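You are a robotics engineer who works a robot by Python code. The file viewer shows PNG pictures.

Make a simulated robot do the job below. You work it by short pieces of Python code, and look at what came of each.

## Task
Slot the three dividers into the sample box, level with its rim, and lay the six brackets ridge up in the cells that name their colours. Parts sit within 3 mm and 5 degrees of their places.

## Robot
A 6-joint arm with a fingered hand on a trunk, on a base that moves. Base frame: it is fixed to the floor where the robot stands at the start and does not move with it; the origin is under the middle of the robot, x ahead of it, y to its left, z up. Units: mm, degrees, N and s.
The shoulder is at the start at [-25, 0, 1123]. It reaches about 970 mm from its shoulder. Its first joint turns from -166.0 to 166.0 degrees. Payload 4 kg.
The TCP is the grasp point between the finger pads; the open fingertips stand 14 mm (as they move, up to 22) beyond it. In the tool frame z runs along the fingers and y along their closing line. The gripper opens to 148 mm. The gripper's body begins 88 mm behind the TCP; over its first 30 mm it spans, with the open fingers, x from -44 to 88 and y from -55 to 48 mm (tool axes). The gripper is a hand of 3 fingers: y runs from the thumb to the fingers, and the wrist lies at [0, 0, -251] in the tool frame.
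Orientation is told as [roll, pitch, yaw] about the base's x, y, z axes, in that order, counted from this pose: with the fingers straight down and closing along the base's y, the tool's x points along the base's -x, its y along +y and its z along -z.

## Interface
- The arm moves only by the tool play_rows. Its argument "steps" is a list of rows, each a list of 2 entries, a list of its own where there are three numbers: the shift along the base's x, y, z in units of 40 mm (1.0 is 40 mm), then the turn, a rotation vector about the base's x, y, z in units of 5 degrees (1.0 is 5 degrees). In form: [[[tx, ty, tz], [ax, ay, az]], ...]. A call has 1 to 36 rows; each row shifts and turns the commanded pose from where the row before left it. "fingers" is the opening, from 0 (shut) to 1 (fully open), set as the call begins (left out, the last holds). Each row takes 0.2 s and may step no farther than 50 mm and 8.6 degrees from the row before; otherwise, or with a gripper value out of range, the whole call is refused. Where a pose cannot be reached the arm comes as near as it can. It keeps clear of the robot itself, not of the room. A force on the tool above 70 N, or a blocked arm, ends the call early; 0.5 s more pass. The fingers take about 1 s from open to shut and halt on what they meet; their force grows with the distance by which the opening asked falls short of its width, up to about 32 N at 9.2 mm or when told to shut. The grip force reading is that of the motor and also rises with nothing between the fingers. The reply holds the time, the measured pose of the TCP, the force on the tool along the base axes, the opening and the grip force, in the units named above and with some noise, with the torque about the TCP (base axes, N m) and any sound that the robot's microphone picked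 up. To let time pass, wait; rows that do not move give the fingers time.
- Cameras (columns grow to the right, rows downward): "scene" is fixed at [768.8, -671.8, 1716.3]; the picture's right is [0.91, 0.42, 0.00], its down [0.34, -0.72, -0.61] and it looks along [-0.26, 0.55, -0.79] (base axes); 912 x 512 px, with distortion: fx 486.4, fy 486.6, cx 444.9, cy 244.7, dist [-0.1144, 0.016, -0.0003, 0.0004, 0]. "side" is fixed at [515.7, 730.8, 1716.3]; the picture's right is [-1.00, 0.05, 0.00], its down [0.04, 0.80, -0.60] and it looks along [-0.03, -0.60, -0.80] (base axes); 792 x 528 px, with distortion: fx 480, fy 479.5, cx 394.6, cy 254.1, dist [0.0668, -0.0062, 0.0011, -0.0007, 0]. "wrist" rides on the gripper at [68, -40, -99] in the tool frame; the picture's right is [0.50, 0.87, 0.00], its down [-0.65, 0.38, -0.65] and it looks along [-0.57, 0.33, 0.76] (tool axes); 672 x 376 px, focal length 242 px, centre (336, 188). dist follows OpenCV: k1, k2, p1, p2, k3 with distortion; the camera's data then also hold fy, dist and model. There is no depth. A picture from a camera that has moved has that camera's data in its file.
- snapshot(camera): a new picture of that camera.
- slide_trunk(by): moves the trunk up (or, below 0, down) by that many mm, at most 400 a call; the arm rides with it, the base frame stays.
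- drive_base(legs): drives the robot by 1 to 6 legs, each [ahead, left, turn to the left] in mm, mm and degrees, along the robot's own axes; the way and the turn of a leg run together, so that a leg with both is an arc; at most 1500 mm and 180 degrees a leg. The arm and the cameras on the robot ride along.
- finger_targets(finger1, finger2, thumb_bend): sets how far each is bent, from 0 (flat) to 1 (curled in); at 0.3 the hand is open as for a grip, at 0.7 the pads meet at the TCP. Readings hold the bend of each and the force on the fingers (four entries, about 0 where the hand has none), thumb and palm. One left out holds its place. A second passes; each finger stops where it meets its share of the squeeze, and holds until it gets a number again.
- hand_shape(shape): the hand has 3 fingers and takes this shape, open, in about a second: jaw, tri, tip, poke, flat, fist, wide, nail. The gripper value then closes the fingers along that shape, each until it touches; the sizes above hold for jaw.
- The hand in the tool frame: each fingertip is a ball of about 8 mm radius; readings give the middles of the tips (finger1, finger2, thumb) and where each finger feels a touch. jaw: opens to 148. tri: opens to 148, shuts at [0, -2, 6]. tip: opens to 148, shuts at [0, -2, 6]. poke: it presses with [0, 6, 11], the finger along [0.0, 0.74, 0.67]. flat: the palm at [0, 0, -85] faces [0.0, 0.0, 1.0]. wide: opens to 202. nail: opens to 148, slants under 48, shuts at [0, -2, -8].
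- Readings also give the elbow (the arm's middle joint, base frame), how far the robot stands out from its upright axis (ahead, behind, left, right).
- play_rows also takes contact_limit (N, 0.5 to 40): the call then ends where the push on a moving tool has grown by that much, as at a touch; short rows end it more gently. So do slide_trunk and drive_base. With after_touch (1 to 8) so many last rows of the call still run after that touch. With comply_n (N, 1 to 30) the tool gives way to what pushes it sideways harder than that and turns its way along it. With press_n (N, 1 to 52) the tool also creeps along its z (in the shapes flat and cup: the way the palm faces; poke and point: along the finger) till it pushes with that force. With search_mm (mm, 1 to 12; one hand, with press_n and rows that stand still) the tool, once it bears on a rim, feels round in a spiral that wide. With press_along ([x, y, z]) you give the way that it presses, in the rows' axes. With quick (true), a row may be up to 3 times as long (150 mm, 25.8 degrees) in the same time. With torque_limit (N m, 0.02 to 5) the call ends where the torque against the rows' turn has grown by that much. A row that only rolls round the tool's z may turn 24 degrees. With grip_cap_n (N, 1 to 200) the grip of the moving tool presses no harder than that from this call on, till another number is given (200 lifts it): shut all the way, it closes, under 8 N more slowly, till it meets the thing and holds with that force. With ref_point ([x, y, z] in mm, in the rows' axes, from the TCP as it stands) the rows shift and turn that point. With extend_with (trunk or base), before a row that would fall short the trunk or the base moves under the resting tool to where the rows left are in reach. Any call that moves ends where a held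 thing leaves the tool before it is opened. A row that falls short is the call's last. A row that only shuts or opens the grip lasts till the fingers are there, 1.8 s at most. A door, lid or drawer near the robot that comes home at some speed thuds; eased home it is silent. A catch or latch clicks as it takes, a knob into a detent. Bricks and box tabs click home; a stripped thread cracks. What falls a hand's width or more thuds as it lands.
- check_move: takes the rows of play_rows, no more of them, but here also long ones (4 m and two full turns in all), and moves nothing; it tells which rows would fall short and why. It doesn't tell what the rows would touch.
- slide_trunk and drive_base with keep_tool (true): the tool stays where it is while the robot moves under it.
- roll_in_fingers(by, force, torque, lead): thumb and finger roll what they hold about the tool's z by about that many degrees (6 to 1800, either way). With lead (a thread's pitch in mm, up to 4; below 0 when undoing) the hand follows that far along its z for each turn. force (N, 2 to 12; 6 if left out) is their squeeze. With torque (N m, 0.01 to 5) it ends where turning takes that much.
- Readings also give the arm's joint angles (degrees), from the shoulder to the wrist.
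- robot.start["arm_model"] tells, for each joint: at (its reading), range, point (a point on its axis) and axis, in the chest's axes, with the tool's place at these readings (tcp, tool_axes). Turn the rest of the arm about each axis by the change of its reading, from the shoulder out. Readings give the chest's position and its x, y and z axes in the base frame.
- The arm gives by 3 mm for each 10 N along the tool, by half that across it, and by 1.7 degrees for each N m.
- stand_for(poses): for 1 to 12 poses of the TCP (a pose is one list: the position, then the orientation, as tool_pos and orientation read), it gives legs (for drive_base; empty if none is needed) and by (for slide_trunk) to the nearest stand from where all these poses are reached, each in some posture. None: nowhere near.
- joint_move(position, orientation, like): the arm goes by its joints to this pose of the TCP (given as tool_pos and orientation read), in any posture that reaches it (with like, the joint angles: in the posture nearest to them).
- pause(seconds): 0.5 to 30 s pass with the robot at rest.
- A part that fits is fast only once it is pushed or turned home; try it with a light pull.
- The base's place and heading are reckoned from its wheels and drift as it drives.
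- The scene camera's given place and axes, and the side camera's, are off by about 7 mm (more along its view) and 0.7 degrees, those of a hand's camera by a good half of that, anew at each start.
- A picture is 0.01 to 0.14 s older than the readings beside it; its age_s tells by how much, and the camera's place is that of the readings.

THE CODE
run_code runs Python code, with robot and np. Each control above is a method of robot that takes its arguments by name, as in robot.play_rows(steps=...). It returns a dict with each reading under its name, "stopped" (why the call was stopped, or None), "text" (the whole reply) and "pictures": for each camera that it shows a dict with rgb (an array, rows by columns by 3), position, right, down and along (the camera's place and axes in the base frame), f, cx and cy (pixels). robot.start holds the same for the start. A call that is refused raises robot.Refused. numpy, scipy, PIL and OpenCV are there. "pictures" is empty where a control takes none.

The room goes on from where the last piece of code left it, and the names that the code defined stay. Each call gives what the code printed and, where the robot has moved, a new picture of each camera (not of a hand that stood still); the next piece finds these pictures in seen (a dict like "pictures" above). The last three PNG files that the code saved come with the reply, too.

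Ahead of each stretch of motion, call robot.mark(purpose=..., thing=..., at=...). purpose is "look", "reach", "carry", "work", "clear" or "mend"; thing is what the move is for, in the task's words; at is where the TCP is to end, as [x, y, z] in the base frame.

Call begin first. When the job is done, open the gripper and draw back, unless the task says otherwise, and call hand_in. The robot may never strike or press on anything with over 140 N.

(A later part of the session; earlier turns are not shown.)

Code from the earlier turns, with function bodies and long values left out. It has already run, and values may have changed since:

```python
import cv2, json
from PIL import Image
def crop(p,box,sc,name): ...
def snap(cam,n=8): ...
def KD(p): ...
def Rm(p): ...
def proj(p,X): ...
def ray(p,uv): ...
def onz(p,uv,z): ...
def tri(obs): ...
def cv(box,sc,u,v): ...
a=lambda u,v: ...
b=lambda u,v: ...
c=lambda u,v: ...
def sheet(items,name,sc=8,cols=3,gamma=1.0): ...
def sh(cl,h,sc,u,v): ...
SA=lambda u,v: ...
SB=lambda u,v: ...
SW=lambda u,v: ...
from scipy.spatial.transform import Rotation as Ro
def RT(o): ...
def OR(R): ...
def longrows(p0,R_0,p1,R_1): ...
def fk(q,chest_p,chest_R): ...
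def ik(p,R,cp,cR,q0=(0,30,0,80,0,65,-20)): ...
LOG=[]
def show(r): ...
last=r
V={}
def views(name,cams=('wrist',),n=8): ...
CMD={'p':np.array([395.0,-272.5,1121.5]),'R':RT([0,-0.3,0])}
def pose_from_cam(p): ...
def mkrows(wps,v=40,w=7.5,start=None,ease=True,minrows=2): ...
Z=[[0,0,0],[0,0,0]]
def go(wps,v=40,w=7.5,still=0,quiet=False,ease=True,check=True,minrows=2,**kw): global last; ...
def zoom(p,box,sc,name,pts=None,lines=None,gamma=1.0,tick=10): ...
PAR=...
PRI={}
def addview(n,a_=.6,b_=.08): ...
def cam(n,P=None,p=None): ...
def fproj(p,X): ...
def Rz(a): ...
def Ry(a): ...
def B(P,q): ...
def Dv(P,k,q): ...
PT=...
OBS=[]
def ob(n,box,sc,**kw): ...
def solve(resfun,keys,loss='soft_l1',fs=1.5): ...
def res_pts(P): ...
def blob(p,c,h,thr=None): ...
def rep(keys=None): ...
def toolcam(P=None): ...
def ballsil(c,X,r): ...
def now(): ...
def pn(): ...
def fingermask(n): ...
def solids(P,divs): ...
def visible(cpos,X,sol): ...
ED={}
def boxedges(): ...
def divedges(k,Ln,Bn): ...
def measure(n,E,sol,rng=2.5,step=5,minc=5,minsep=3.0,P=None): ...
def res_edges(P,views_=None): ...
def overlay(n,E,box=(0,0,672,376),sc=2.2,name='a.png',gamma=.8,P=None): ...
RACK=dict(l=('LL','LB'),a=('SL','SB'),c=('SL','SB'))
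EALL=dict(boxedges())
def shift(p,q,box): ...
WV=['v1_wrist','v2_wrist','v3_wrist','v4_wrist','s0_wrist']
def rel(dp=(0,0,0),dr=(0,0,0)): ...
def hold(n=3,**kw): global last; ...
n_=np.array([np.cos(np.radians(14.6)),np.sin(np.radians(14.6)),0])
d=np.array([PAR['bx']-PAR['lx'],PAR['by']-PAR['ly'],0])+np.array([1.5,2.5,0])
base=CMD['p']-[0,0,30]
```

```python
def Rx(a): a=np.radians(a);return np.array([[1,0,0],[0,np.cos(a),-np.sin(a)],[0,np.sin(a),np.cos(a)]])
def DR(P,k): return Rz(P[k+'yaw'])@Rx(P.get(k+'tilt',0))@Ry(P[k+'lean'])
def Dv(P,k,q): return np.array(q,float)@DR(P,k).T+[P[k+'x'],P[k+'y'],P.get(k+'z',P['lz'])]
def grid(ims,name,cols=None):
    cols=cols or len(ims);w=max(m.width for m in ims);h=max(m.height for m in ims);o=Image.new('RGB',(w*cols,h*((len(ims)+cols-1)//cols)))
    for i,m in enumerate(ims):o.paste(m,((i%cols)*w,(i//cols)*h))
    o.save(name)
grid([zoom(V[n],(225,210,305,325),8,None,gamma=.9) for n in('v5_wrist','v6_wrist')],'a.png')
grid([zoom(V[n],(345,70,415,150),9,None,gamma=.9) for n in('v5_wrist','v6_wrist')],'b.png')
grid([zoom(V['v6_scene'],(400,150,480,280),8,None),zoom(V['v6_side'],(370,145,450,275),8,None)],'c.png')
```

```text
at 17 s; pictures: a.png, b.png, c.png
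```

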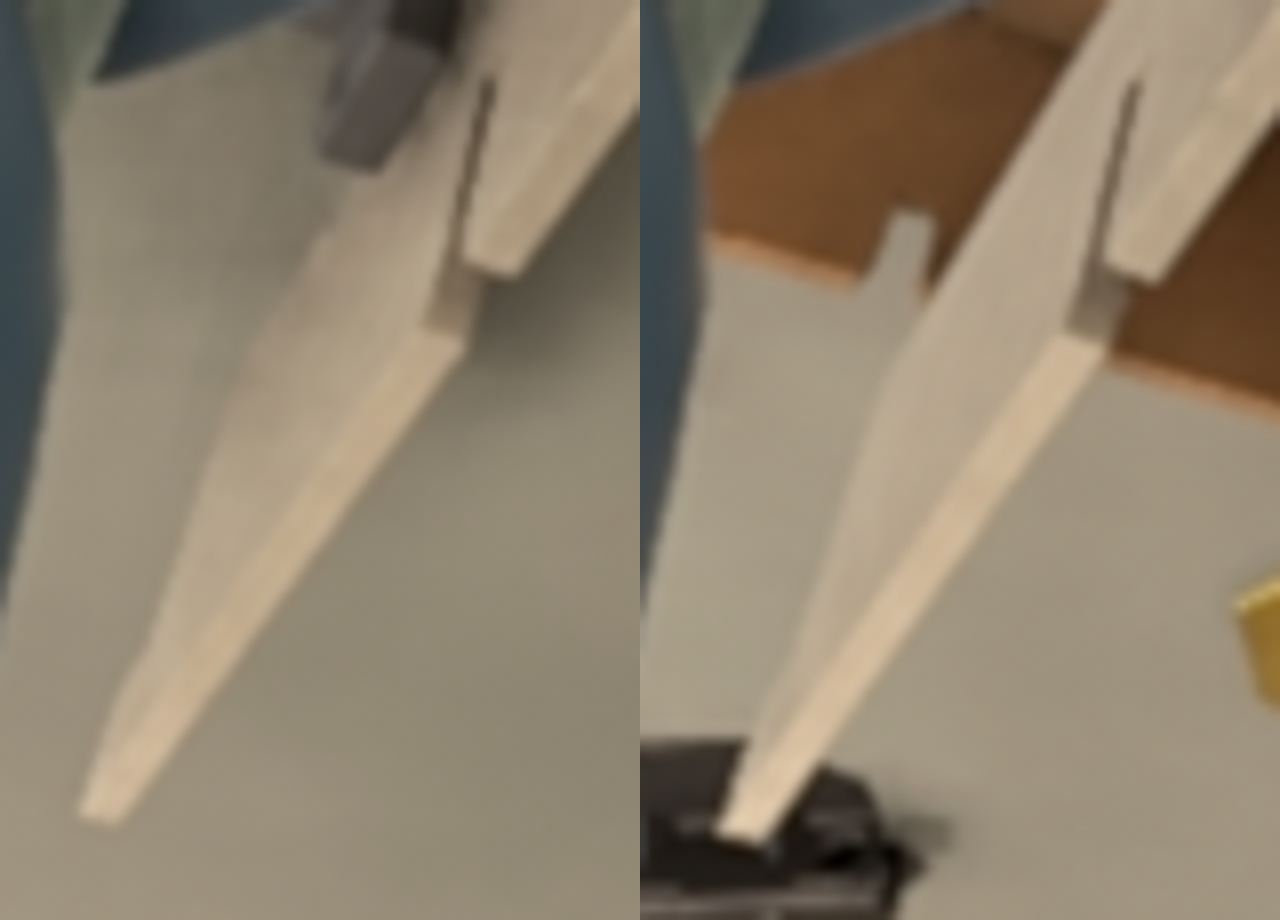

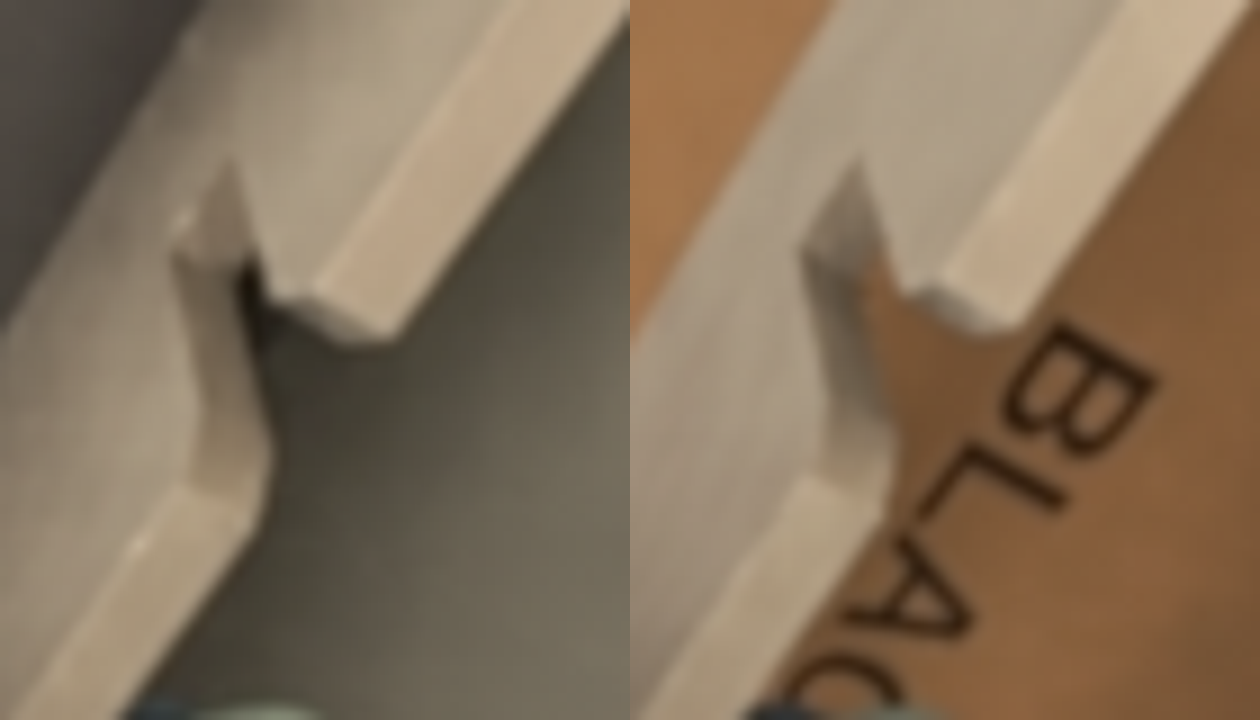

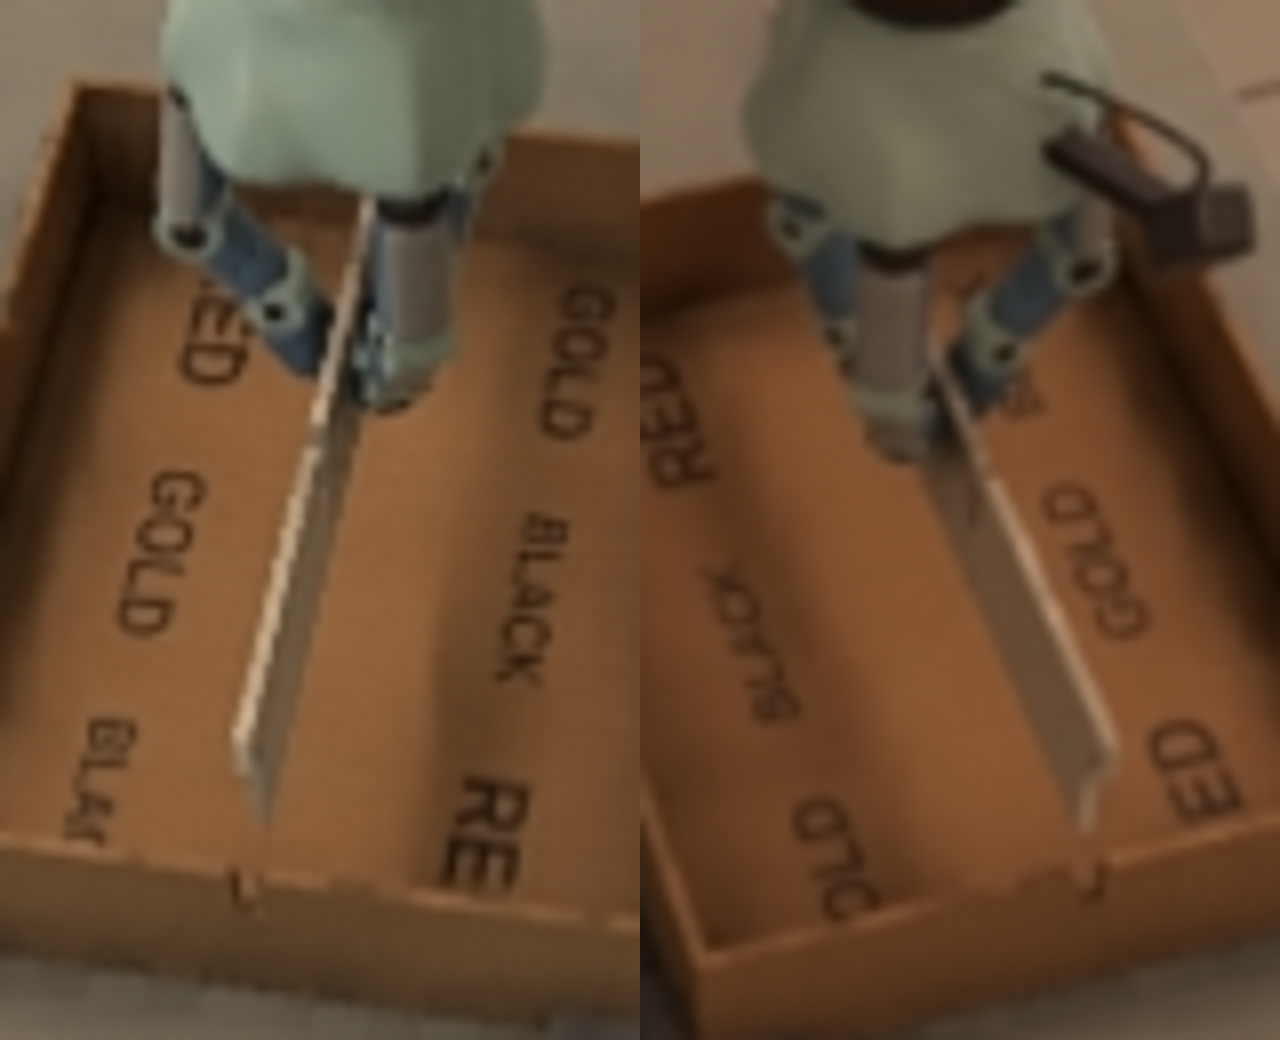

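```python
PAR.update(sw=5.,sdp=25.)
def newdiv(k,long,x,y,z,yaw,lean=0.,tilt=0.):
    PAR.update({k+'x':x,k+'y':y,k+'z':z,k+'yaw':yaw,k+'lean':lean,k+'tilt':tilt});Ln,Bn=('LL','LB') if long else('SL','SB')
    for sn,s in(('R',-1),('L',1)):
        for nm,xx in(('f',.5),('n',-.5),('m',0)):
            PT[k+sn+nm]=lambda P,s=s,xx=xx:Dv(P,k,[xx*P['dt'],s*P[Ln]/2,0])
            PT[k+sn+'e'+nm]=lambda P,s=s,xx=xx:Dv(P,k,[xx*P['dt'],s*P[Ln]/2,-P['eH']])
            PT[k+sn+'i'+nm]=lambda P,s=s,xx=xx:Dv(P,k,[xx*P['dt'],s*P[Bn]/2,-P['eH']])
            PT[k+sn+'b'+nm]=lambda P,s=s,xx=xx:Dv(P,k,[xx*P['dt'],s*P[Bn]/2,-P['dH']])
            for j,s2 in((1,-1),(2,1)):
                PT[f'{k}s{sn}{j}{nm}']=lambda P,s=s,s2=s2,xx=xx:Dv(P,k,[xx*P['dt'],s*P['pitch']/2+s2*P['lmouth']/2,0])
                PT[f'{k}d{sn}{j}{nm}']=lambda P,s=s,s2=s2,xx=xx:Dv(P,k,[xx*P['dt'],s*P['pitch']/2+s2*P['sw']/2,-P['sdp']])
    E=divedges(k,Ln,Bn)
    for s in(-1,1):
        for j,(a_,b_) in enumerate(((-1,-.06),(.06,1))):
            E[f'{k}b{s}{j}']=lambda P,s=s,a_=a_,b_=b_:Dv(P,k,[[s*P['dt']/2,x*(P[Bn]/2-6),-P['dH']] for x in(a_,b_)])
    return E
Eg=newdiv('g',1,734.8,55.4,901.,14.6);Eh=newdiv('h',1,455.,-18.,962.,14.6)
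PRI['gtilt']=(0,.1)
for n in('v5_wrist','v6_wrist'):
    addview(n);V[n]['mask']=[[(97,376),(185,190),(232,190),(215,376)],[(425,376),(398,200),(455,190),(522,376)]]
ob('v5_wrist',(225,210),8,gRf=(118,827),gRn=(79,816),gsR1f=(466,345),gsR1n=(421,330),gsR2f=(515,277),gsR2n=(465,262))
ob('v6_wrist',(225-80,210),8,hRf=(762,845),hRn=(717,833),hsR1f=(1105,350),hsR1n=(1060,333),hsR2f=(1155,283),hsR2n=(1106,265),r1=(858,293))
ob('v5_wrist',(345,70),9,gsL1f=(262,520),gsL1n=(187,482),gsL2f=(397,335),gsL2n=(312,291),gdL1n=(171,245),gdL2n=(231,153))
ob('v6_wrist',(345-70,70),9,hsL1f=(886,513),hsL1n=(814,470),hsL2f=(1021,325),hsL2n=(938,280),hdL1n=(798,245),hdL2n=(860,152))
ob('v6_scene',(400,150),8,hRm=(241,742));ob('v6_side',(370-80,145),8,hLm=(1110,748))
ob('v6_wrist',(0,0),2.2,FLo=(1423,19),NRo=(291,463),fl2=(1079,326),fl1=(1058,342))
ob('v5_wrist',(0,0),2.2,aRn=(194,564),aRf=(211,568),cRn=(280,581),cRf=(297,585))
allres=lambda P:np.r_[res_pts(P),res_edges(P)]
new=[k for k in PAR if k[0] in'gh' and '_' not in k]+['sw','sdp']+[f'v{j}_wrist_{i}' for j in(5,6) for i in range(6)]
sd=solve(res_pts,new);rep(new)
SH={k:f for k,f in EALL.items() if k[0] in'ac'};BX=boxedges()
for it in range(2):
    ED['v5_wrist']=measure('v5_wrist',{**SH,**Eg},solids(PAR,dict(a=RACK['a'],c=RACK['c'],g=RACK['l'])),rng=3-it*1.5)
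    ED['v6_wrist']=measure('v6_wrist',{**SH,**Eh,**BX},solids(PAR,dict(a=RACK['a'],c=RACK['c'],h=RACK['l'])),rng=3-it*1.5)
    sd=solve(allres,list(PAR) if it else new)
rep();print({k:round(float(PAR[k]),2) for k in PAR if '_' in k})
def inbox(k,P=None):
    P=P or PAR;o=B(P,[0,0,0]);Rb=Rz(P['byaw']);c=(Dv(P,k,[0,0,0])-o)@Rb
    print(k,'centre in box',c.round(2).tolist(),'yaw',round(P[k+'yaw']-P['byaw'],2),'tilt',round(P[k+'tilt'],2),'lean',round(P[k+'lean'],2))
    for nm in('Rem','Lem','Rbm','Lbm'):print('  ',nm,((PT[k+nm](P)-o)@Rb).round(2).tolist())
inbox('h');print('inner half',PAR['L']/2-PAR['t'],PAR['W']/2-PAR['t'])
overlay('v6_wrist',{**SH,**Eh,**BX});overlay('v5_wrist',{**SH,**Eg},name='b.png')
```

```text
gx=733.80(0.27) gy=56.53(0.75) gz=903.41(0.48) gyaw=14.69(0.11) glean=-1.44(0.50) gtilt=0.04(0.09) hx=453.78(0.26) hy=-16.51(0.31) hz=962.44(0.36) hyaw=14.71(0.10) hlean=-2.15(0.50) htilt=-0.44(0.16) sw=5.23(0.17) sdp=23.18(0.53) v5_wrist_0=0.59(0.32) v5_wrist_1=-0.60(0.74) v5_wrist_2=1.43(0.53) v5_wrist_3=-0.11(0.10) v5_wrist_4=-0.04(0.08) v5_wrist_5=0.03(0.08) v6_wrist_0=0.14(0.29) v6_wrist_1=-1.17(0.40) v6_wrist_2=-0.96(0.25) v6_wrist_3=0.05(0.07) v6_wrist_4=-0.00(0.07) v6_wrist_5=-0.08(0.06)
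bx=454.05(0.74) by=-18.53(0.56) byaw=14.64(0.12) bz=900.36(1.12) L=286.39(0.58) W=219.91(0.44) t=3.99(0.06) H=47.36(1.08) pitch=94.44(0.30) mouth=9.40(0.27) lx=735.32(0.65) ly=55.74(0.80) lyaw=14.68(0.13) lz=901.25(1.12) llean=-0.74(0.59) LL=298.33(0.74) LB=277.64(0.79) dH=48.64(0.46) dt=4.11(0.03) eH=13.12(0.26) ax=638.09(0.63) ay=30.15(0.65) ayaw=14.69(0.12) alean=-0.91(0.36) cx=658.40(0.63) cy=36.35(0.68) cyaw=14.67(0.12) clean=-3.50(0.85) SL=231.93(0.55) SB=211.40(0.60) scene0=-4.41(3.61) scene1=-1.23(3.43) scene2=2.43(2.64) scene3=0.17(0.18) scene4=-0.02(0.20) scene5=-0.75(0.14) side0=0.34(3.98) side1=-3.67(4.25) side2=-7.25(3.04) side3=0.05(0.23) side4=0.02(0.21) side5=0.22(0.17) wrist0=4.11(0.38) wrist1=-1.21(0.86) wrist2=0.75(0.89) wrist3=-0.26(0.05) wrist4=-0.02(0.08) wrist5=-0.46(0.10) lmouth=9.35(0.11) sw=5.25(0.18) sdp=23.44(0.36) gx=734.45(0.68) gy=56.24(0.77) gz=903.01(1.21) gyaw=14.69(0.13) glean=-1.98(0.19) gtilt=0.03(0.09) hx=454.35(0.75) hy=-16.46(0.57) hz=961.97(1.14) hyaw=14.80(0.13) hlean=-2.37(0.16) htilt=-0.58(0.15)
{'s0_wrist_0': -7.99, 's0_wrist_1': 0.05, 's0_wrist_2': 4.01, 's0_wrist_3': -0.1, 's0_wrist_4': -0.01, 's0_wrist_5': -0.2, 'v1_wrist_0': 0.78, 'v1_wrist_1': 0.71, 'v1_wrist_2': -0.13, 'v1_wrist_3': 0.02, 'v1_wrist_4': 0.06, 'v1_wrist_5': 0.05, 'v2_wrist_0': -0.6, 'v2_wrist_1': -0.53, 'v2_wrist_2': -0.44, 'v2_wrist_3': -0.03, 'v2_wrist_4': 0.08, 'v2_wrist_5': -0.03, 'v3_wrist_0': -0.39, 'v3_wrist_1': -0.25, 'v3_wrist_2': 0.3, 'v3_wrist_3': -0.04, 'v3_wrist_4': -0.06, 'v3_wrist_5': -0.01, 'v4_wrist_0': 0.15, 'v4_wrist_1': 1.82, 'v4_wrist_2': 0.13, 'v4_wrist_3': 0.02, 'v4_wrist_4': 0.02, 'v4_wrist_5': 0.01, 'v5_wrist_0': 0.6, 'v5_wrist_1': -0.26, 'v5_wrist_2': 1.17, 'v5_wrist_3': -0.06, 'v5_wrist_4': -0.02, 'v5_wrist_5': 0.01, 'v6_wrist_0':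 -0.19, 'v6_wrist_1': -0.48, 'v6_wrist_2': -1.4, 'v6_wrist_3': 0.02, 'v6_wrist_4': -0.04, 'v6_wrist_5': -0.0}
h centre in box [0.82, 1.92, 61.6] yaw 0.17 tilt -0.58 lean -2.37
   Rem [1.79, -147.36, 50.01]
   Lem [0.93, 150.95, 46.98]
   Rbm [3.24, -137.37, 14.41]
   Lbm [2.43, 140.25, 11.6]
inner half 139.20887511064055 105.96918015545378
at 17 s; pictures: a.png, b.png
```

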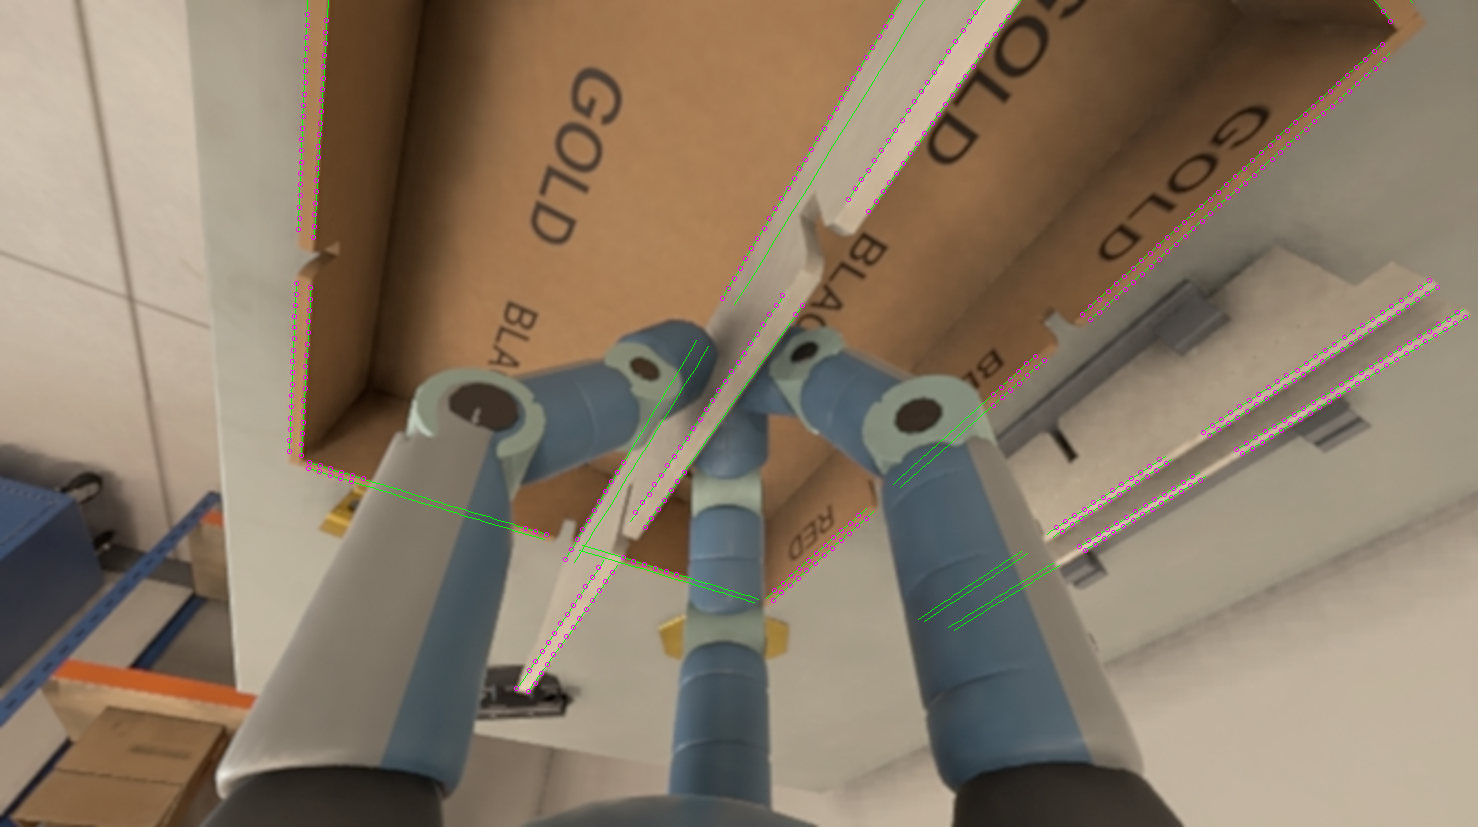

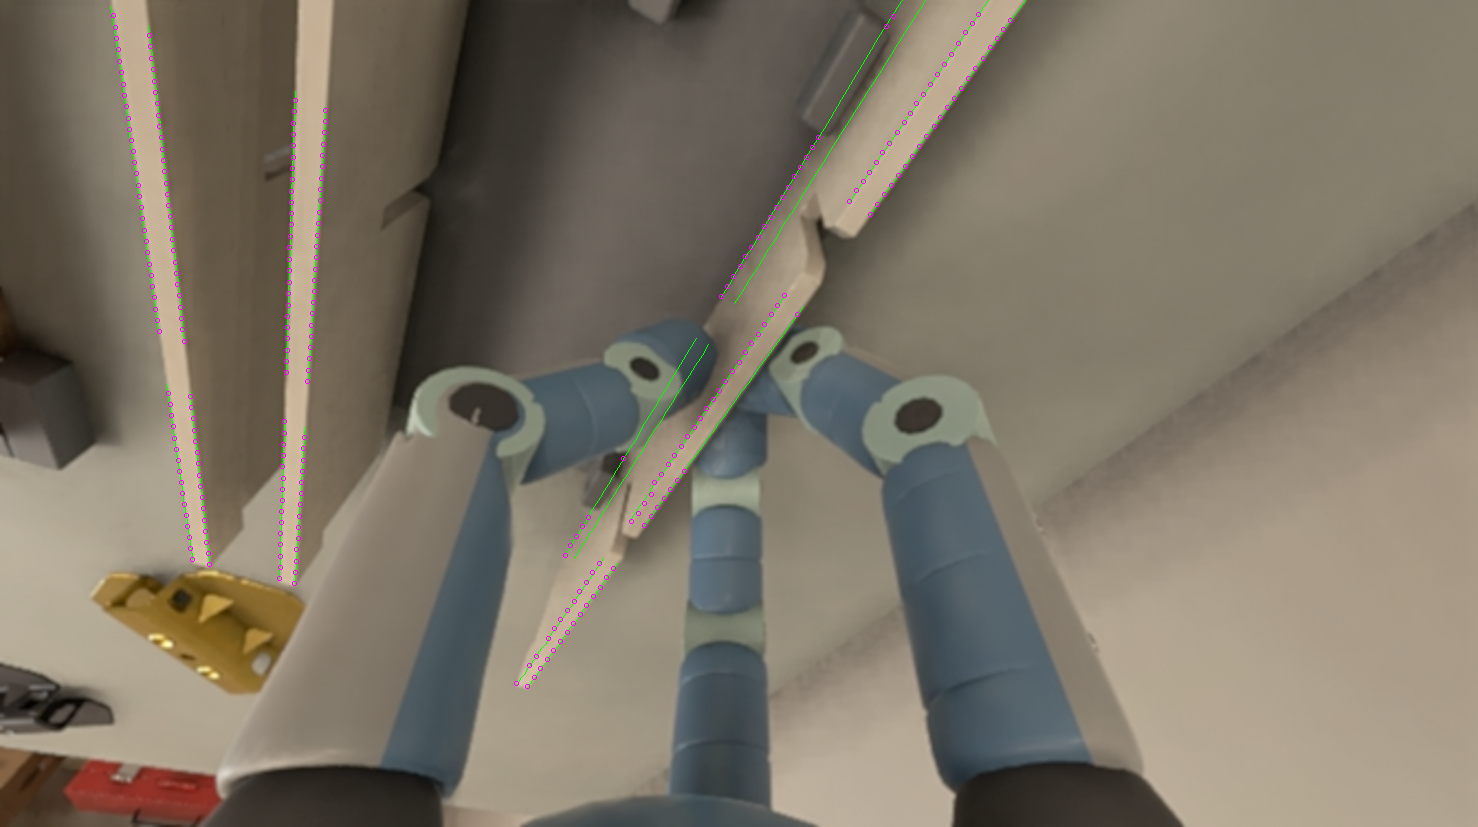

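```python
def truetool(n):
    p,R=pose_from_cam(V[n]);e=np.array([PAR.get(f'{n}_{i}',0) for i in range(6)]);Re=Ro.from_rotvec(e[3:],degrees=True).as_matrix()
    cp=V[n]['position'];return cp+e[:3]+Re@(p-cp),Re@R
REF={}
def setref(n,k):
    tp,tR=truetool(n);REF.update(tp=tp,o=Dv(PAR,k,[0,0,0]),R=DR(PAR,k),cp=CMD['p'].copy(),cR=CMD['R'].copy())
def want(u,v,z,yaw=0,tilt=0,lean=0):
    o=B(PAR,[u,v,z]);R=Rz(PAR['byaw']+yaw)@Rx(tilt)@Ry(lean);Rd=R@REF['R'].T
    return (REF['cp']+(o+Rd@(REF['tp']-REF['o'])-REF['tp']),Rd@REF['cR'])
setref('v6_wrist','h')
# top centre z so that the left bottom corner is 19 mm under the rim; bottom middle 1.5 mm to the right
tl=-2.2;vtop=-1.5+48.6*np.sin(np.radians(2.2))
z1=-19+48.6+138.8*np.sin(np.radians(2.2));print(vtop,z1,want(0,vtop,z1,0,tl)[0],OR(want(0,vtop,z1,0,tl)[1]))
go([want(0,vtop,57,0,tl),want(0,vtop,z1,0,tl)],v=4,w=1,still=2,contact_limit=3);pn()
views('v7',('wrist','scene','side'))
V['v7_wrist']['mask']=V['v6_wrist']['mask']
grid([zoom(V['v7_wrist'],(215,200,315,330),8,None),zoom(V['v7_scene'],(400,150,480,280),8,None),zoom(V['v7_side'],(370,145,450,275),8,None)],'a.png')
```

```text
0.36564752165346937 34.92822790134777 [454.1 -15.8 925.1] [ -2.2  -1.7 -75.7]
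{'time_s': 19.5, 'stopped': None, 'tool_pos': [454.7, -18.0, 923.7], 'orientation': [-2.2, -1.4, -75.6], 'contact_force': [0.7, 0.1, -0.1], 'ft_torque': [0.0, 0.01, 0.0], 'grip_width': 3.1, 'finger_force': 19.9, 'finger forces': [0.0, 0.0, 0.0, 0.0, 19.4, 0.0], 'fingertips': [[6.3, 5.5, 5.4], [-5.3, 4.5, 5.1], [-0.1, -9.2, 6.0]], 'joint angles': [2.8, 15.6, 0.0, 125.7, -3.0, 32.7, -14.5], 'robot x, y, heading': [96.4, 9.5, 0.0], 'chest position': [41.7, 10.3, 1127.4]}
  extra {'mean force': [0.23, 0.24, 0.09], 'touch': [None, None, [0.0, -5.5, 4.8]], "joints allow a turn about the tool's z of": [180.0, -150.0]}
  cmd [454.1 -15.8 925.1] [ -2.2  -1.7 -75.7]
now [455.7 -16.7 924. ] [-2.31, -1.35, -75.72] cmd [454.1 -15.8 925.1] [-2.22, -1.67, -75.73]
at 20 s; pictures: scene, wrist, side
```

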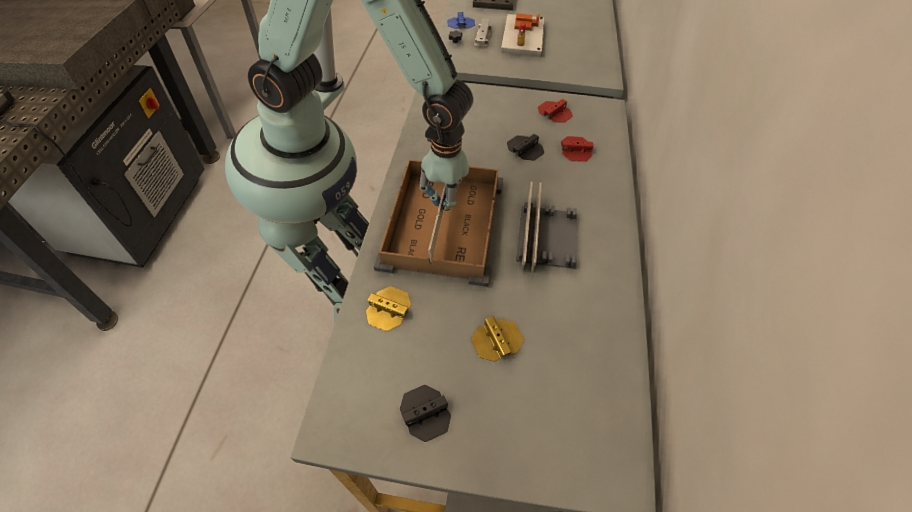

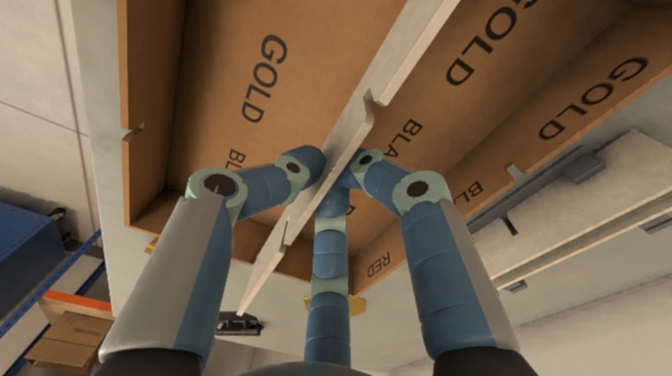

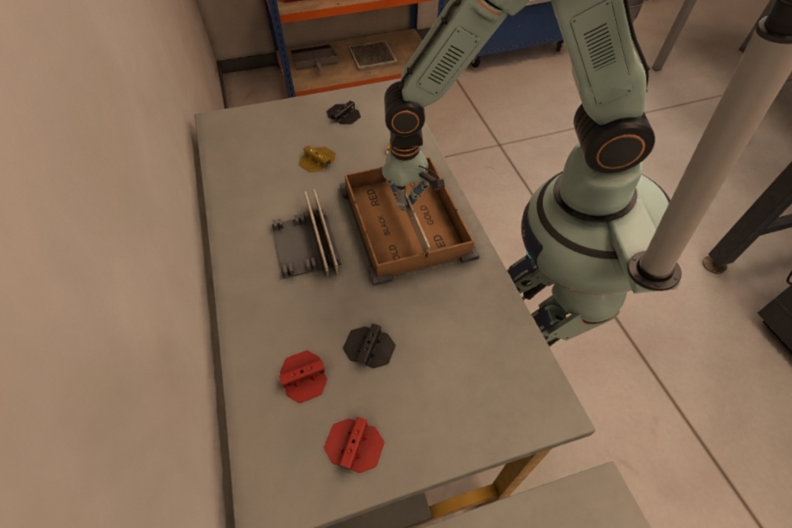

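```python
def slotedges(k):
    E={}
    for s in(-1,1):
        for s2 in(-1,1):
            E[f'{k}sv{s}{s2}']=lambda P,s=s,s2=s2:Dv(P,k,[[-P['dt']/2,s*P['pitch']/2+s2*P['sw']/2,z] for z in(-7,-P['sdp']+3)])
        E[f'{k}sm{s}']=lambda P,s=s:Dv(P,k,[[x,s*P['pitch']/2-P['lmouth']/2,0] for x in(-.3,.3)])
    E[f'{k}end']=lambda P:Dv(P,k,[[x,-P['LL']/2,0] for x in(-.1,.1)])
    return E
def carry(k,nold,kold,nnew,long=1):
    p0,R0_=truetool(nold);p1,R1=pose_from_cam(V[nnew]);Rd=R1@R0_.T;o=p1+Rd@(Dv(PAR,kold,[0,0,0])-p0);R=Rd@DR(PAR,kold)
    yaw,tilt,lean=Ro.from_matrix(R).as_euler('ZXY',degrees=True);return newdiv(k,long,*o,yaw,lean,tilt)
def trackpts(nold,kold,nnew,knew,h=5):
    a_=V[nold]['f32'].mean(2).astype(np.uint8);b_=V[nnew]['f32'].mean(2).astype(np.uint8)
    os_=[o for o in OBS if o[0]==nold and o[1].startswith(kold) and o[1][len(kold)] in'sdRL']
    p0=np.array([o[2] for o in os_],np.float32).reshape(-1,1,2);p1,st,er=cv2.calcOpticalFlowPyrLK(a_,b_,p0,None,winSize=(2*h+1,2*h+1),maxLevel=1)
    print([(o[1],(q[0]-o[2]).round(1).tolist()) for o,q in zip(os_,p1)])
    return [(nnew,knew+o[1][len(kold):],q[0].astype(float)) for o,q in zip(os_,p1)]
def fitview(n,k,E,divs,extra={},rngs=(3.5,2,1.5),free=()):
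    keys=[f'{n}_{i}' for i in range(6)]+([k+a for a in('x','y','z','yaw','lean','tilt')] if k else [])+list(free)
    def f(P):
        c=cam(n,P);return np.r_[res_edges(P,[n]),np.array([(fproj(c if o[0]==n else cam(o[0],P),PT[o[1]](P))[0]-o[2])/.4 for o in OBS if o[0].split('_')[0]==n.split('_')[0]]).ravel()]
    global sd
    for rg in rngs:
        ED[n]=measure(n,{**BX,**E,**extra},solids(PAR,divs),rng=rg);sd=solve(f,keys)
    rep(keys);print('rms',np.sqrt((f(PAR)**2).mean()))
addview('v7_wrist',.9,.1);Ei=carry('i','v6_wrist','h','v7_wrist')
OBS+=trackpts('v6_wrist','h','v7_wrist','i')
fitview('v7_wrist','i',Ei,dict(i=RACK['l'],a=RACK['a'],c=RACK['c']),SH);inbox('i')
overlay('v7_wrist',{**BX,**Ei},name='a.png')
grid([zoom(V['v7_wrist'],(225,220,295,325),8,None),zoom(V['v7_scene'],(410,175,480,280),8,None),zoom(V['v7_side'],(390,170,460,275),8,None)],'b.png')
```

```text
[('hRf', [1.5, 1.0]), ('hRn', [0.8, 0.9]), ('hsR1f', [-8.5, 15.8]), ('hsR1n', [0.4, 0.6]), ('hsR2f', [0.3, 0.3]), ('hsR2n', [0.6, 0.3]), ('hsL1f', [-1.2, 0.3]), ('hsL1n', [-1.0, -0.0]), ('hsL2f', [-0.8, -1.0]), ('hsL2n', [-0.7, -1.0]), ('hdL1n', [-0.7, -0.4]), ('hdL2n', [-0.6, -0.3])]
v7_wrist_0=-0.74(0.13) v7_wrist_1=-0.79(0.33) v7_wrist_2=-0.03(0.09) v7_wrist_3=-0.07(0.04) v7_wrist_4=-0.17(0.03) v7_wrist_5=0.10(0.04) ix=452.43(0.16) iy=-20.00(0.31) iz=935.38(0.31) iyaw=14.98(0.06) ilean=-0.18(0.12) itilt=-2.46(0.15)
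rms 2.071056527551838
i centre in box [-1.94, -1.02, 35.02] yaw 0.35 tilt -2.46 lean -0.18
   Rem [-1.0, -150.6, 28.32]
   Lem [-2.79, 147.44, 15.5]
   Rbm [-0.94, -141.79, -7.61]
   Lbm [-2.61, 135.58, -19.55]
at 20 s; pictures: a.png, b.png
```

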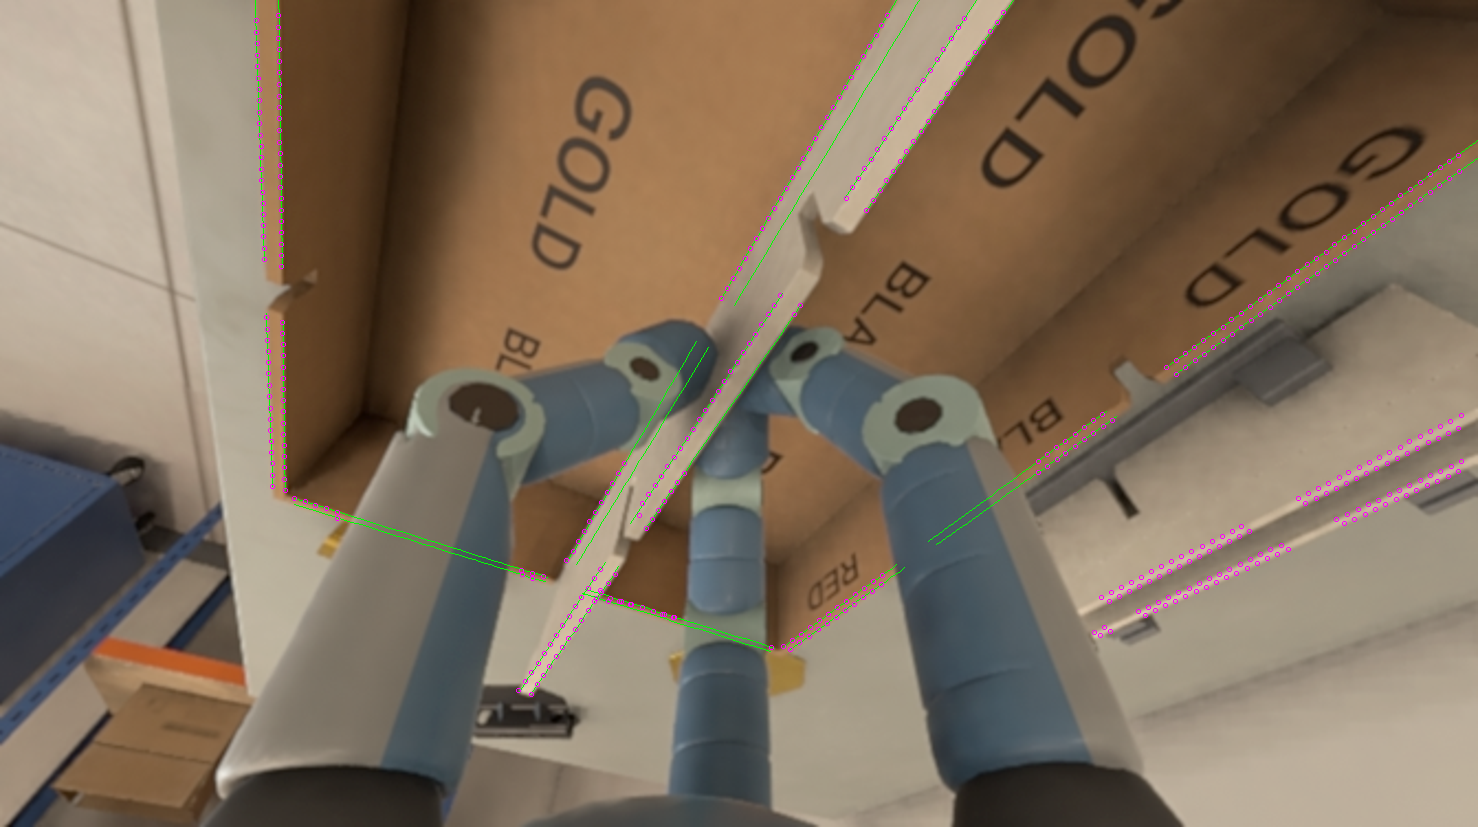

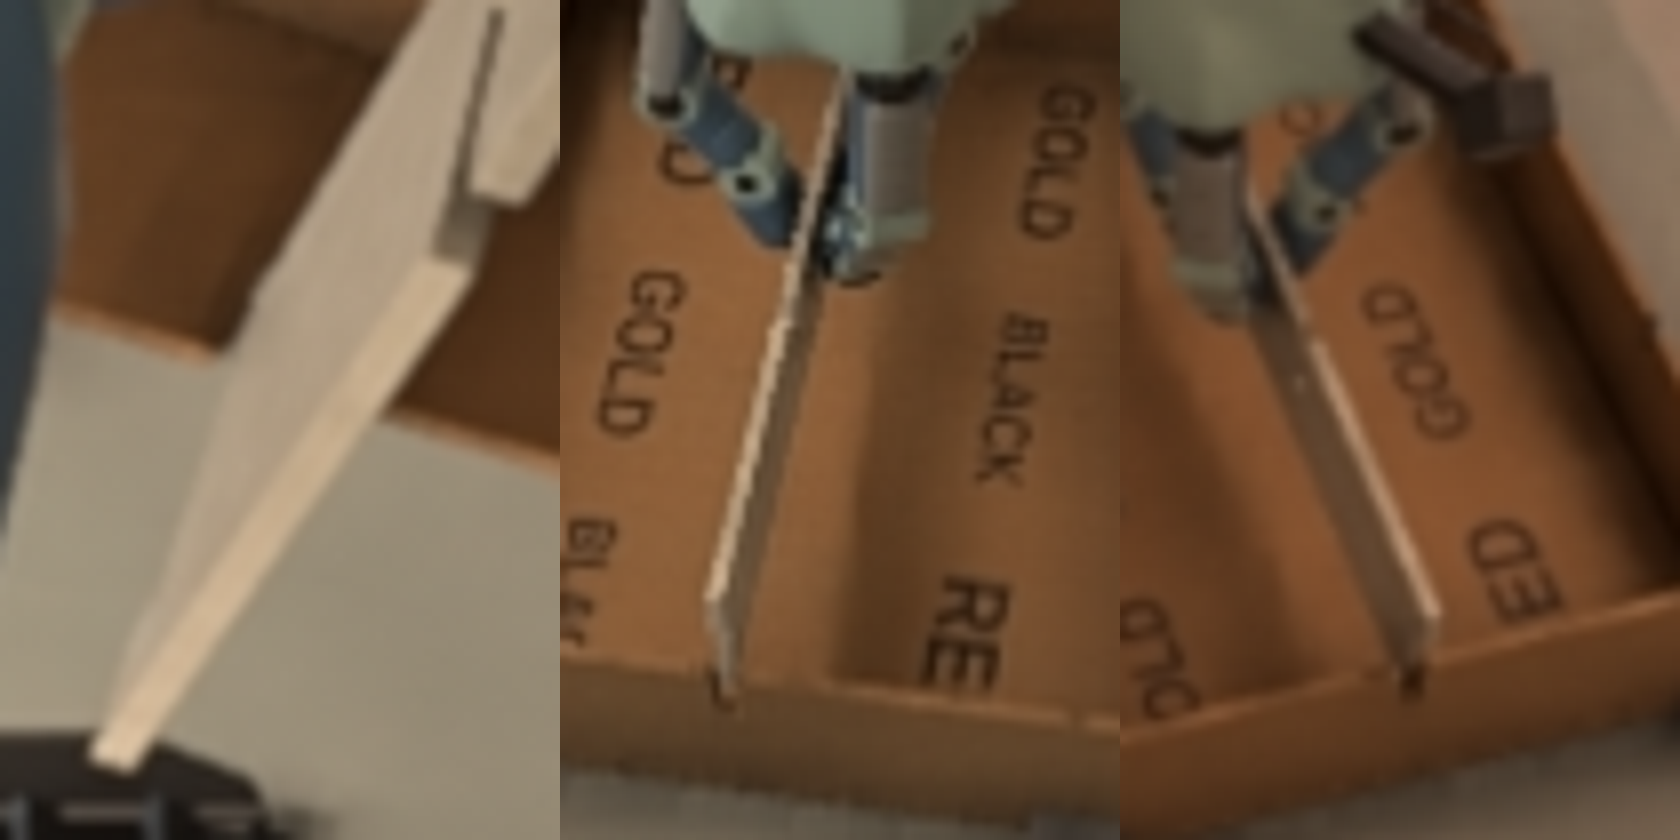

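```python
OBS[:]=[o for o in OBS if o[1]!='isR1f']
n_=Rz(PAR['byaw'])[:,0];v_=Rz(PAR['byaw'])[:,1]
go([rel(n_*1.8+v_*4.0)],v=1.2,still=2,ease=False,contact_limit=2);pn()
def heldview(name,k,prevn,prevk,divs,extra={},long=1,cams=('wrist','scene','side')):
    global OBS
    views(name,cams);n=name+'_wrist';V[n]['mask']=V[prevn]['mask'];addview(n,.9,.1);E=carry(k,prevn,prevk,n,long)
    t=trackpts(prevn,prevk,n,k);old={o[1][len(prevk):]:o[2] for o in OBS if o[0]==prevn and o[1].startswith(prevk)}
    OBS+=[o for o in t if np.linalg.norm(o[2]-old[o[1][len(k):]])<7]
    fitview(n,k,E,{k:(RACK['l'] if long else RACK['a']),**divs},extra);inbox(k);return E
E=heldview('v8','j','v7_wrist','i',dict(a=RACK['a'],c=RACK['c']),SH)
grid([zoom(V['v8_wrist'],(225,220,295,325),8,None),zoom(V['v8_scene'],(410,175,480,280),8,None),zoom(V['v8_side'],(390,170,460,275),8,None)],'b.png')
```

```text
{'time_s': 20.9, 'stopped': None, 'tool_pos': [456.8, -13.8, 924.2], 'orientation': [-2.3, -1.4, -75.7], 'contact_force': [-0.9, -0.6, 0.4], 'ft_torque': [0.02, 0.01, 0.04], 'grip_width': 3.1, 'finger_force': 20.5, 'finger forces': [0.0, 0.1, 0.1, 0.0, 19.4, 0.0], 'fingertips': [[4.4, 4.9, 4.7], [-5.3, 4.5, 5.1], [-0.1, -9.2, 6.0]], 'joint angles': [2.3, 15.7, 0.0, 125.5, -3.1, 32.9, -13.9], 'robot x, y, heading': [96.4, 9.5, 0.0], 'chest position': [41.7, 10.3, 1127.4]}
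  extra {'mean force': [-0.21, -0.15, -0.15], 'touch': [None, None, [0.1, -5.4, 4.9]], "joints allow a turn about the tool's z of": [180.0, -160.0]}
  cmd [454.8 -11.5 925.1] [ -2.2  -1.7 -75.7]
now [456.9 -12.8 924.3] [-2.25, -1.45, -75.74] cmd [454.8 -11.5 925.1] [-2.22, -1.67, -75.73]
[('iRf', [-1.1, -0.3]), ('iRn', [-0.9, -0.2]), ('isR1n', [-0.9, 0.1]), ('isR2f', [-0.3, -0.3]), ('isR2n', [-0.4, -0.4]), ('isL1f', [0.4, 0.4]), ('isL1n', [0.4, 0.8]), ('isL2f', [0.7, 0.3]), ('isL2n', [0.8, 0.4]), ('idL1n', [0.4, 0.2]), ('idL2n', [0.6, -0.0])]
v8_wrist_0=-0.30(0.13) v8_wrist_1=-1.37(0.35) v8_wrist_2=-0.25(0.09) v8_wrist_3=-0.00(0.04) v8_wrist_4=-0.11(0.03) v8_wrist_5=0.08(0.04) jx=454.02(0.16) jy=-16.54(0.33) jz=935.14(0.31) jyaw=14.57(0.06) jlean=-0.13(0.12) jtilt=-2.50(0.15)
rms 0.5721289294377652
j centre in box [0.48, 1.93, 34.77] yaw -0.06 tilt -2.5 lean -0.13
   Rem [0.34, -147.66, 28.19]
   Lem [0.67, 150.38, 15.15]
   Rbm [0.43, -138.88, -7.76]
   Lbm [0.73, 138.49, -19.89]
at 21 s; pictures: scene, wrist, side, b.png
```

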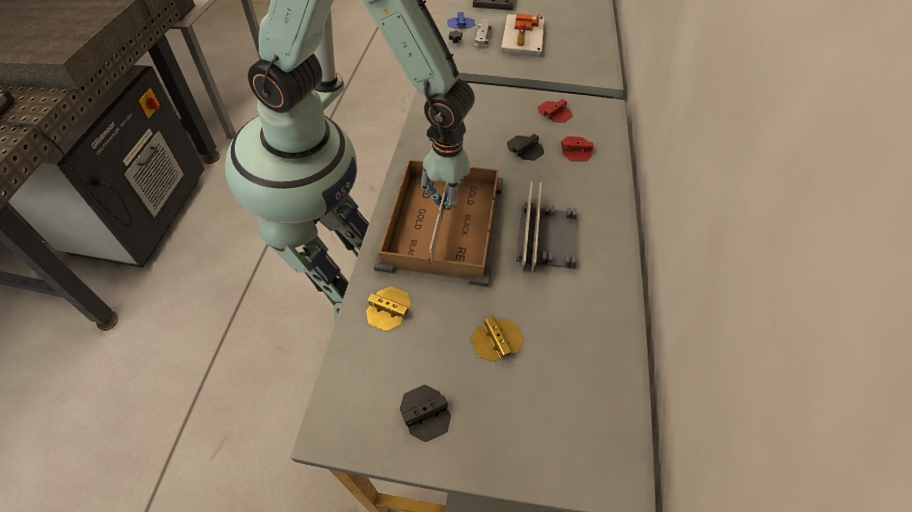

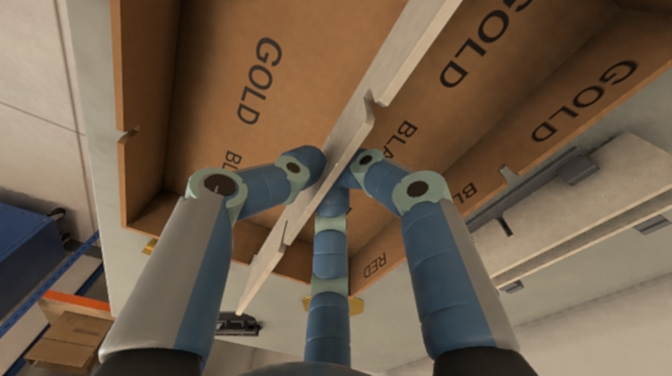

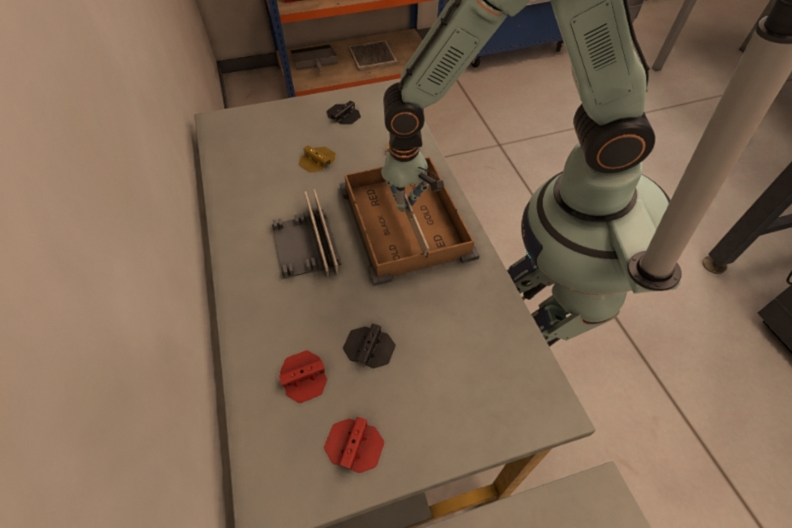

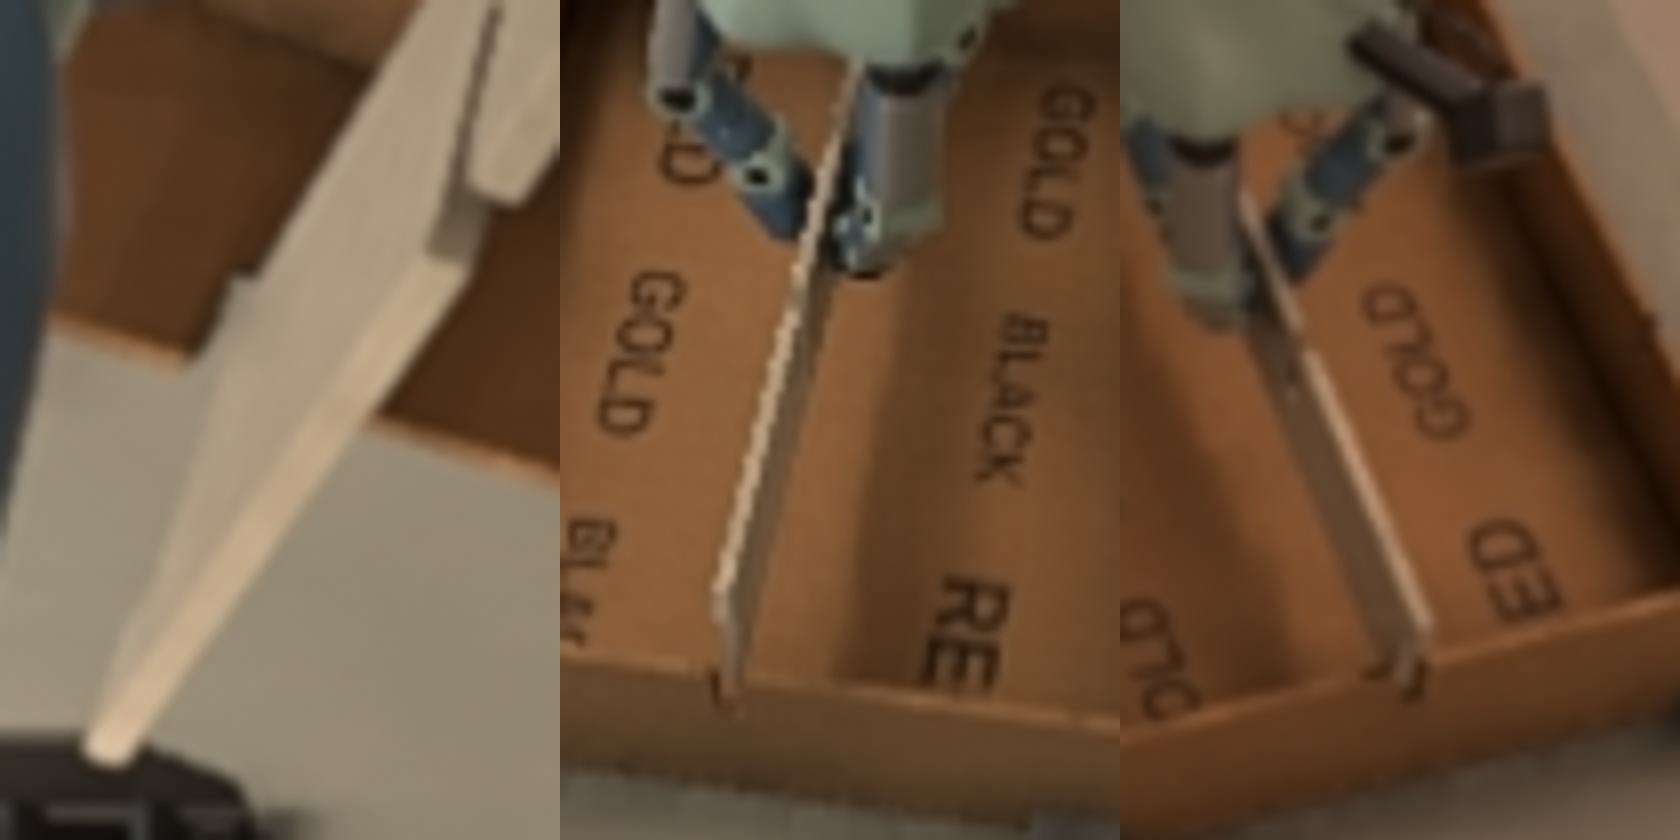

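```python
setref('v8_wrist','j')
go([want(.2,.2,27,0,0),want(.1,0,14),want(0,0,-2)],v=4,w=.8,still=1,contact_limit=5);pn()
E=heldview('v9','k','v8_wrist','j',dict(a=RACK['a'],c=RACK['c']),SH)
grid([zoom(V['v9_wrist'],(215,220,295,335),7,None),zoom(V['v9_scene'],(400,165,480,280),7,None),zoom(V['v9_side'],(380,165,460,280),7,None)],'b.png')
```

```text
{'time_s': 23.9, 'stopped': None, 'tool_pos': [455.7, -13.8, 888.0], 'orientation': [-2.3, 1.1, -75.6], 'contact_force': [1.3, 0.6, 3.5], 'ft_torque': [-0.01, -0.02, 0.03], 'grip_width': 3.1, 'finger_force': 20.2, 'finger forces': [0.1, 0.0, 0.1, 0.1, 19.6, 0.0], 'fingertips': [[4.4, 4.9, 4.7], [-5.3, 4.5, 5.1], [-0.1, -9.2, 6.0]], 'joint angles': [3.9, 20.9, 0.0, 125.5, 1.7, 28.5, -19.7], 'robot x, y, heading': [96.4, 9.5, 0.0], 'chest position': [41.6, 10.4, 1127.5]}
  extra {'touch': [None, None, [0.0, -5.7, 4.4]], "joints allow a turn about the tool's z of": [190.0, -150.0]}
  cmd [454.7 -13.  888.4] [ -2.4   0.8 -75.7]
now [456.6 -14.  890.1] [-2.29, 1.05, -75.69] cmd [454.7 -13.  888.4] [-2.36, 0.83, -75.67]
[('jRf', [-18.5, 32.0]), ('jRn', [23.9, 53.3]), ('jsR1n', [0.3, -0.1]), ('jsR2f', [-0.1, 0.3]), ('jsR2n', [-0.3, 0.3]), ('jsL1f', [0.1, -0.4]), ('jsL1n', [0.3, -0.9]), ('jsL2f', [-0.1, -0.0]), ('jsL2n', [0.1, 0.1]), ('jdL1n', [-0.4, 0.0]), ('jdL2n', [0.1, -0.3])]
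v9_wrist_0=-0.37(0.10) v9_wrist_1=-2.08(0.33) v9_wrist_2=-1.43(0.06) v9_wrist_3=-0.03(0.03) v9_wrist_4=-0.10(0.02) v9_wrist_5=0.13(0.04) kx=453.74(0.15) ky=-18.85(0.33) kz=899.95(0.33) kyaw=14.73(0.09) klean=-0.37(0.12) ktilt=0.09(0.27)
rms 0.5604688731989006
k centre in box [-0.38, -0.23, -0.41] yaw 0.1 tilt 0.09 lean -0.37
   Rem [-0.04, -149.37, -13.77]
   Lem [-0.55, 148.95, -13.28]
   Rbm [0.17, -138.97, -49.28]
   Lbm [-0.3, 138.67, -48.82]
at 24 s; pictures: scene, wrist, side, b.png
```

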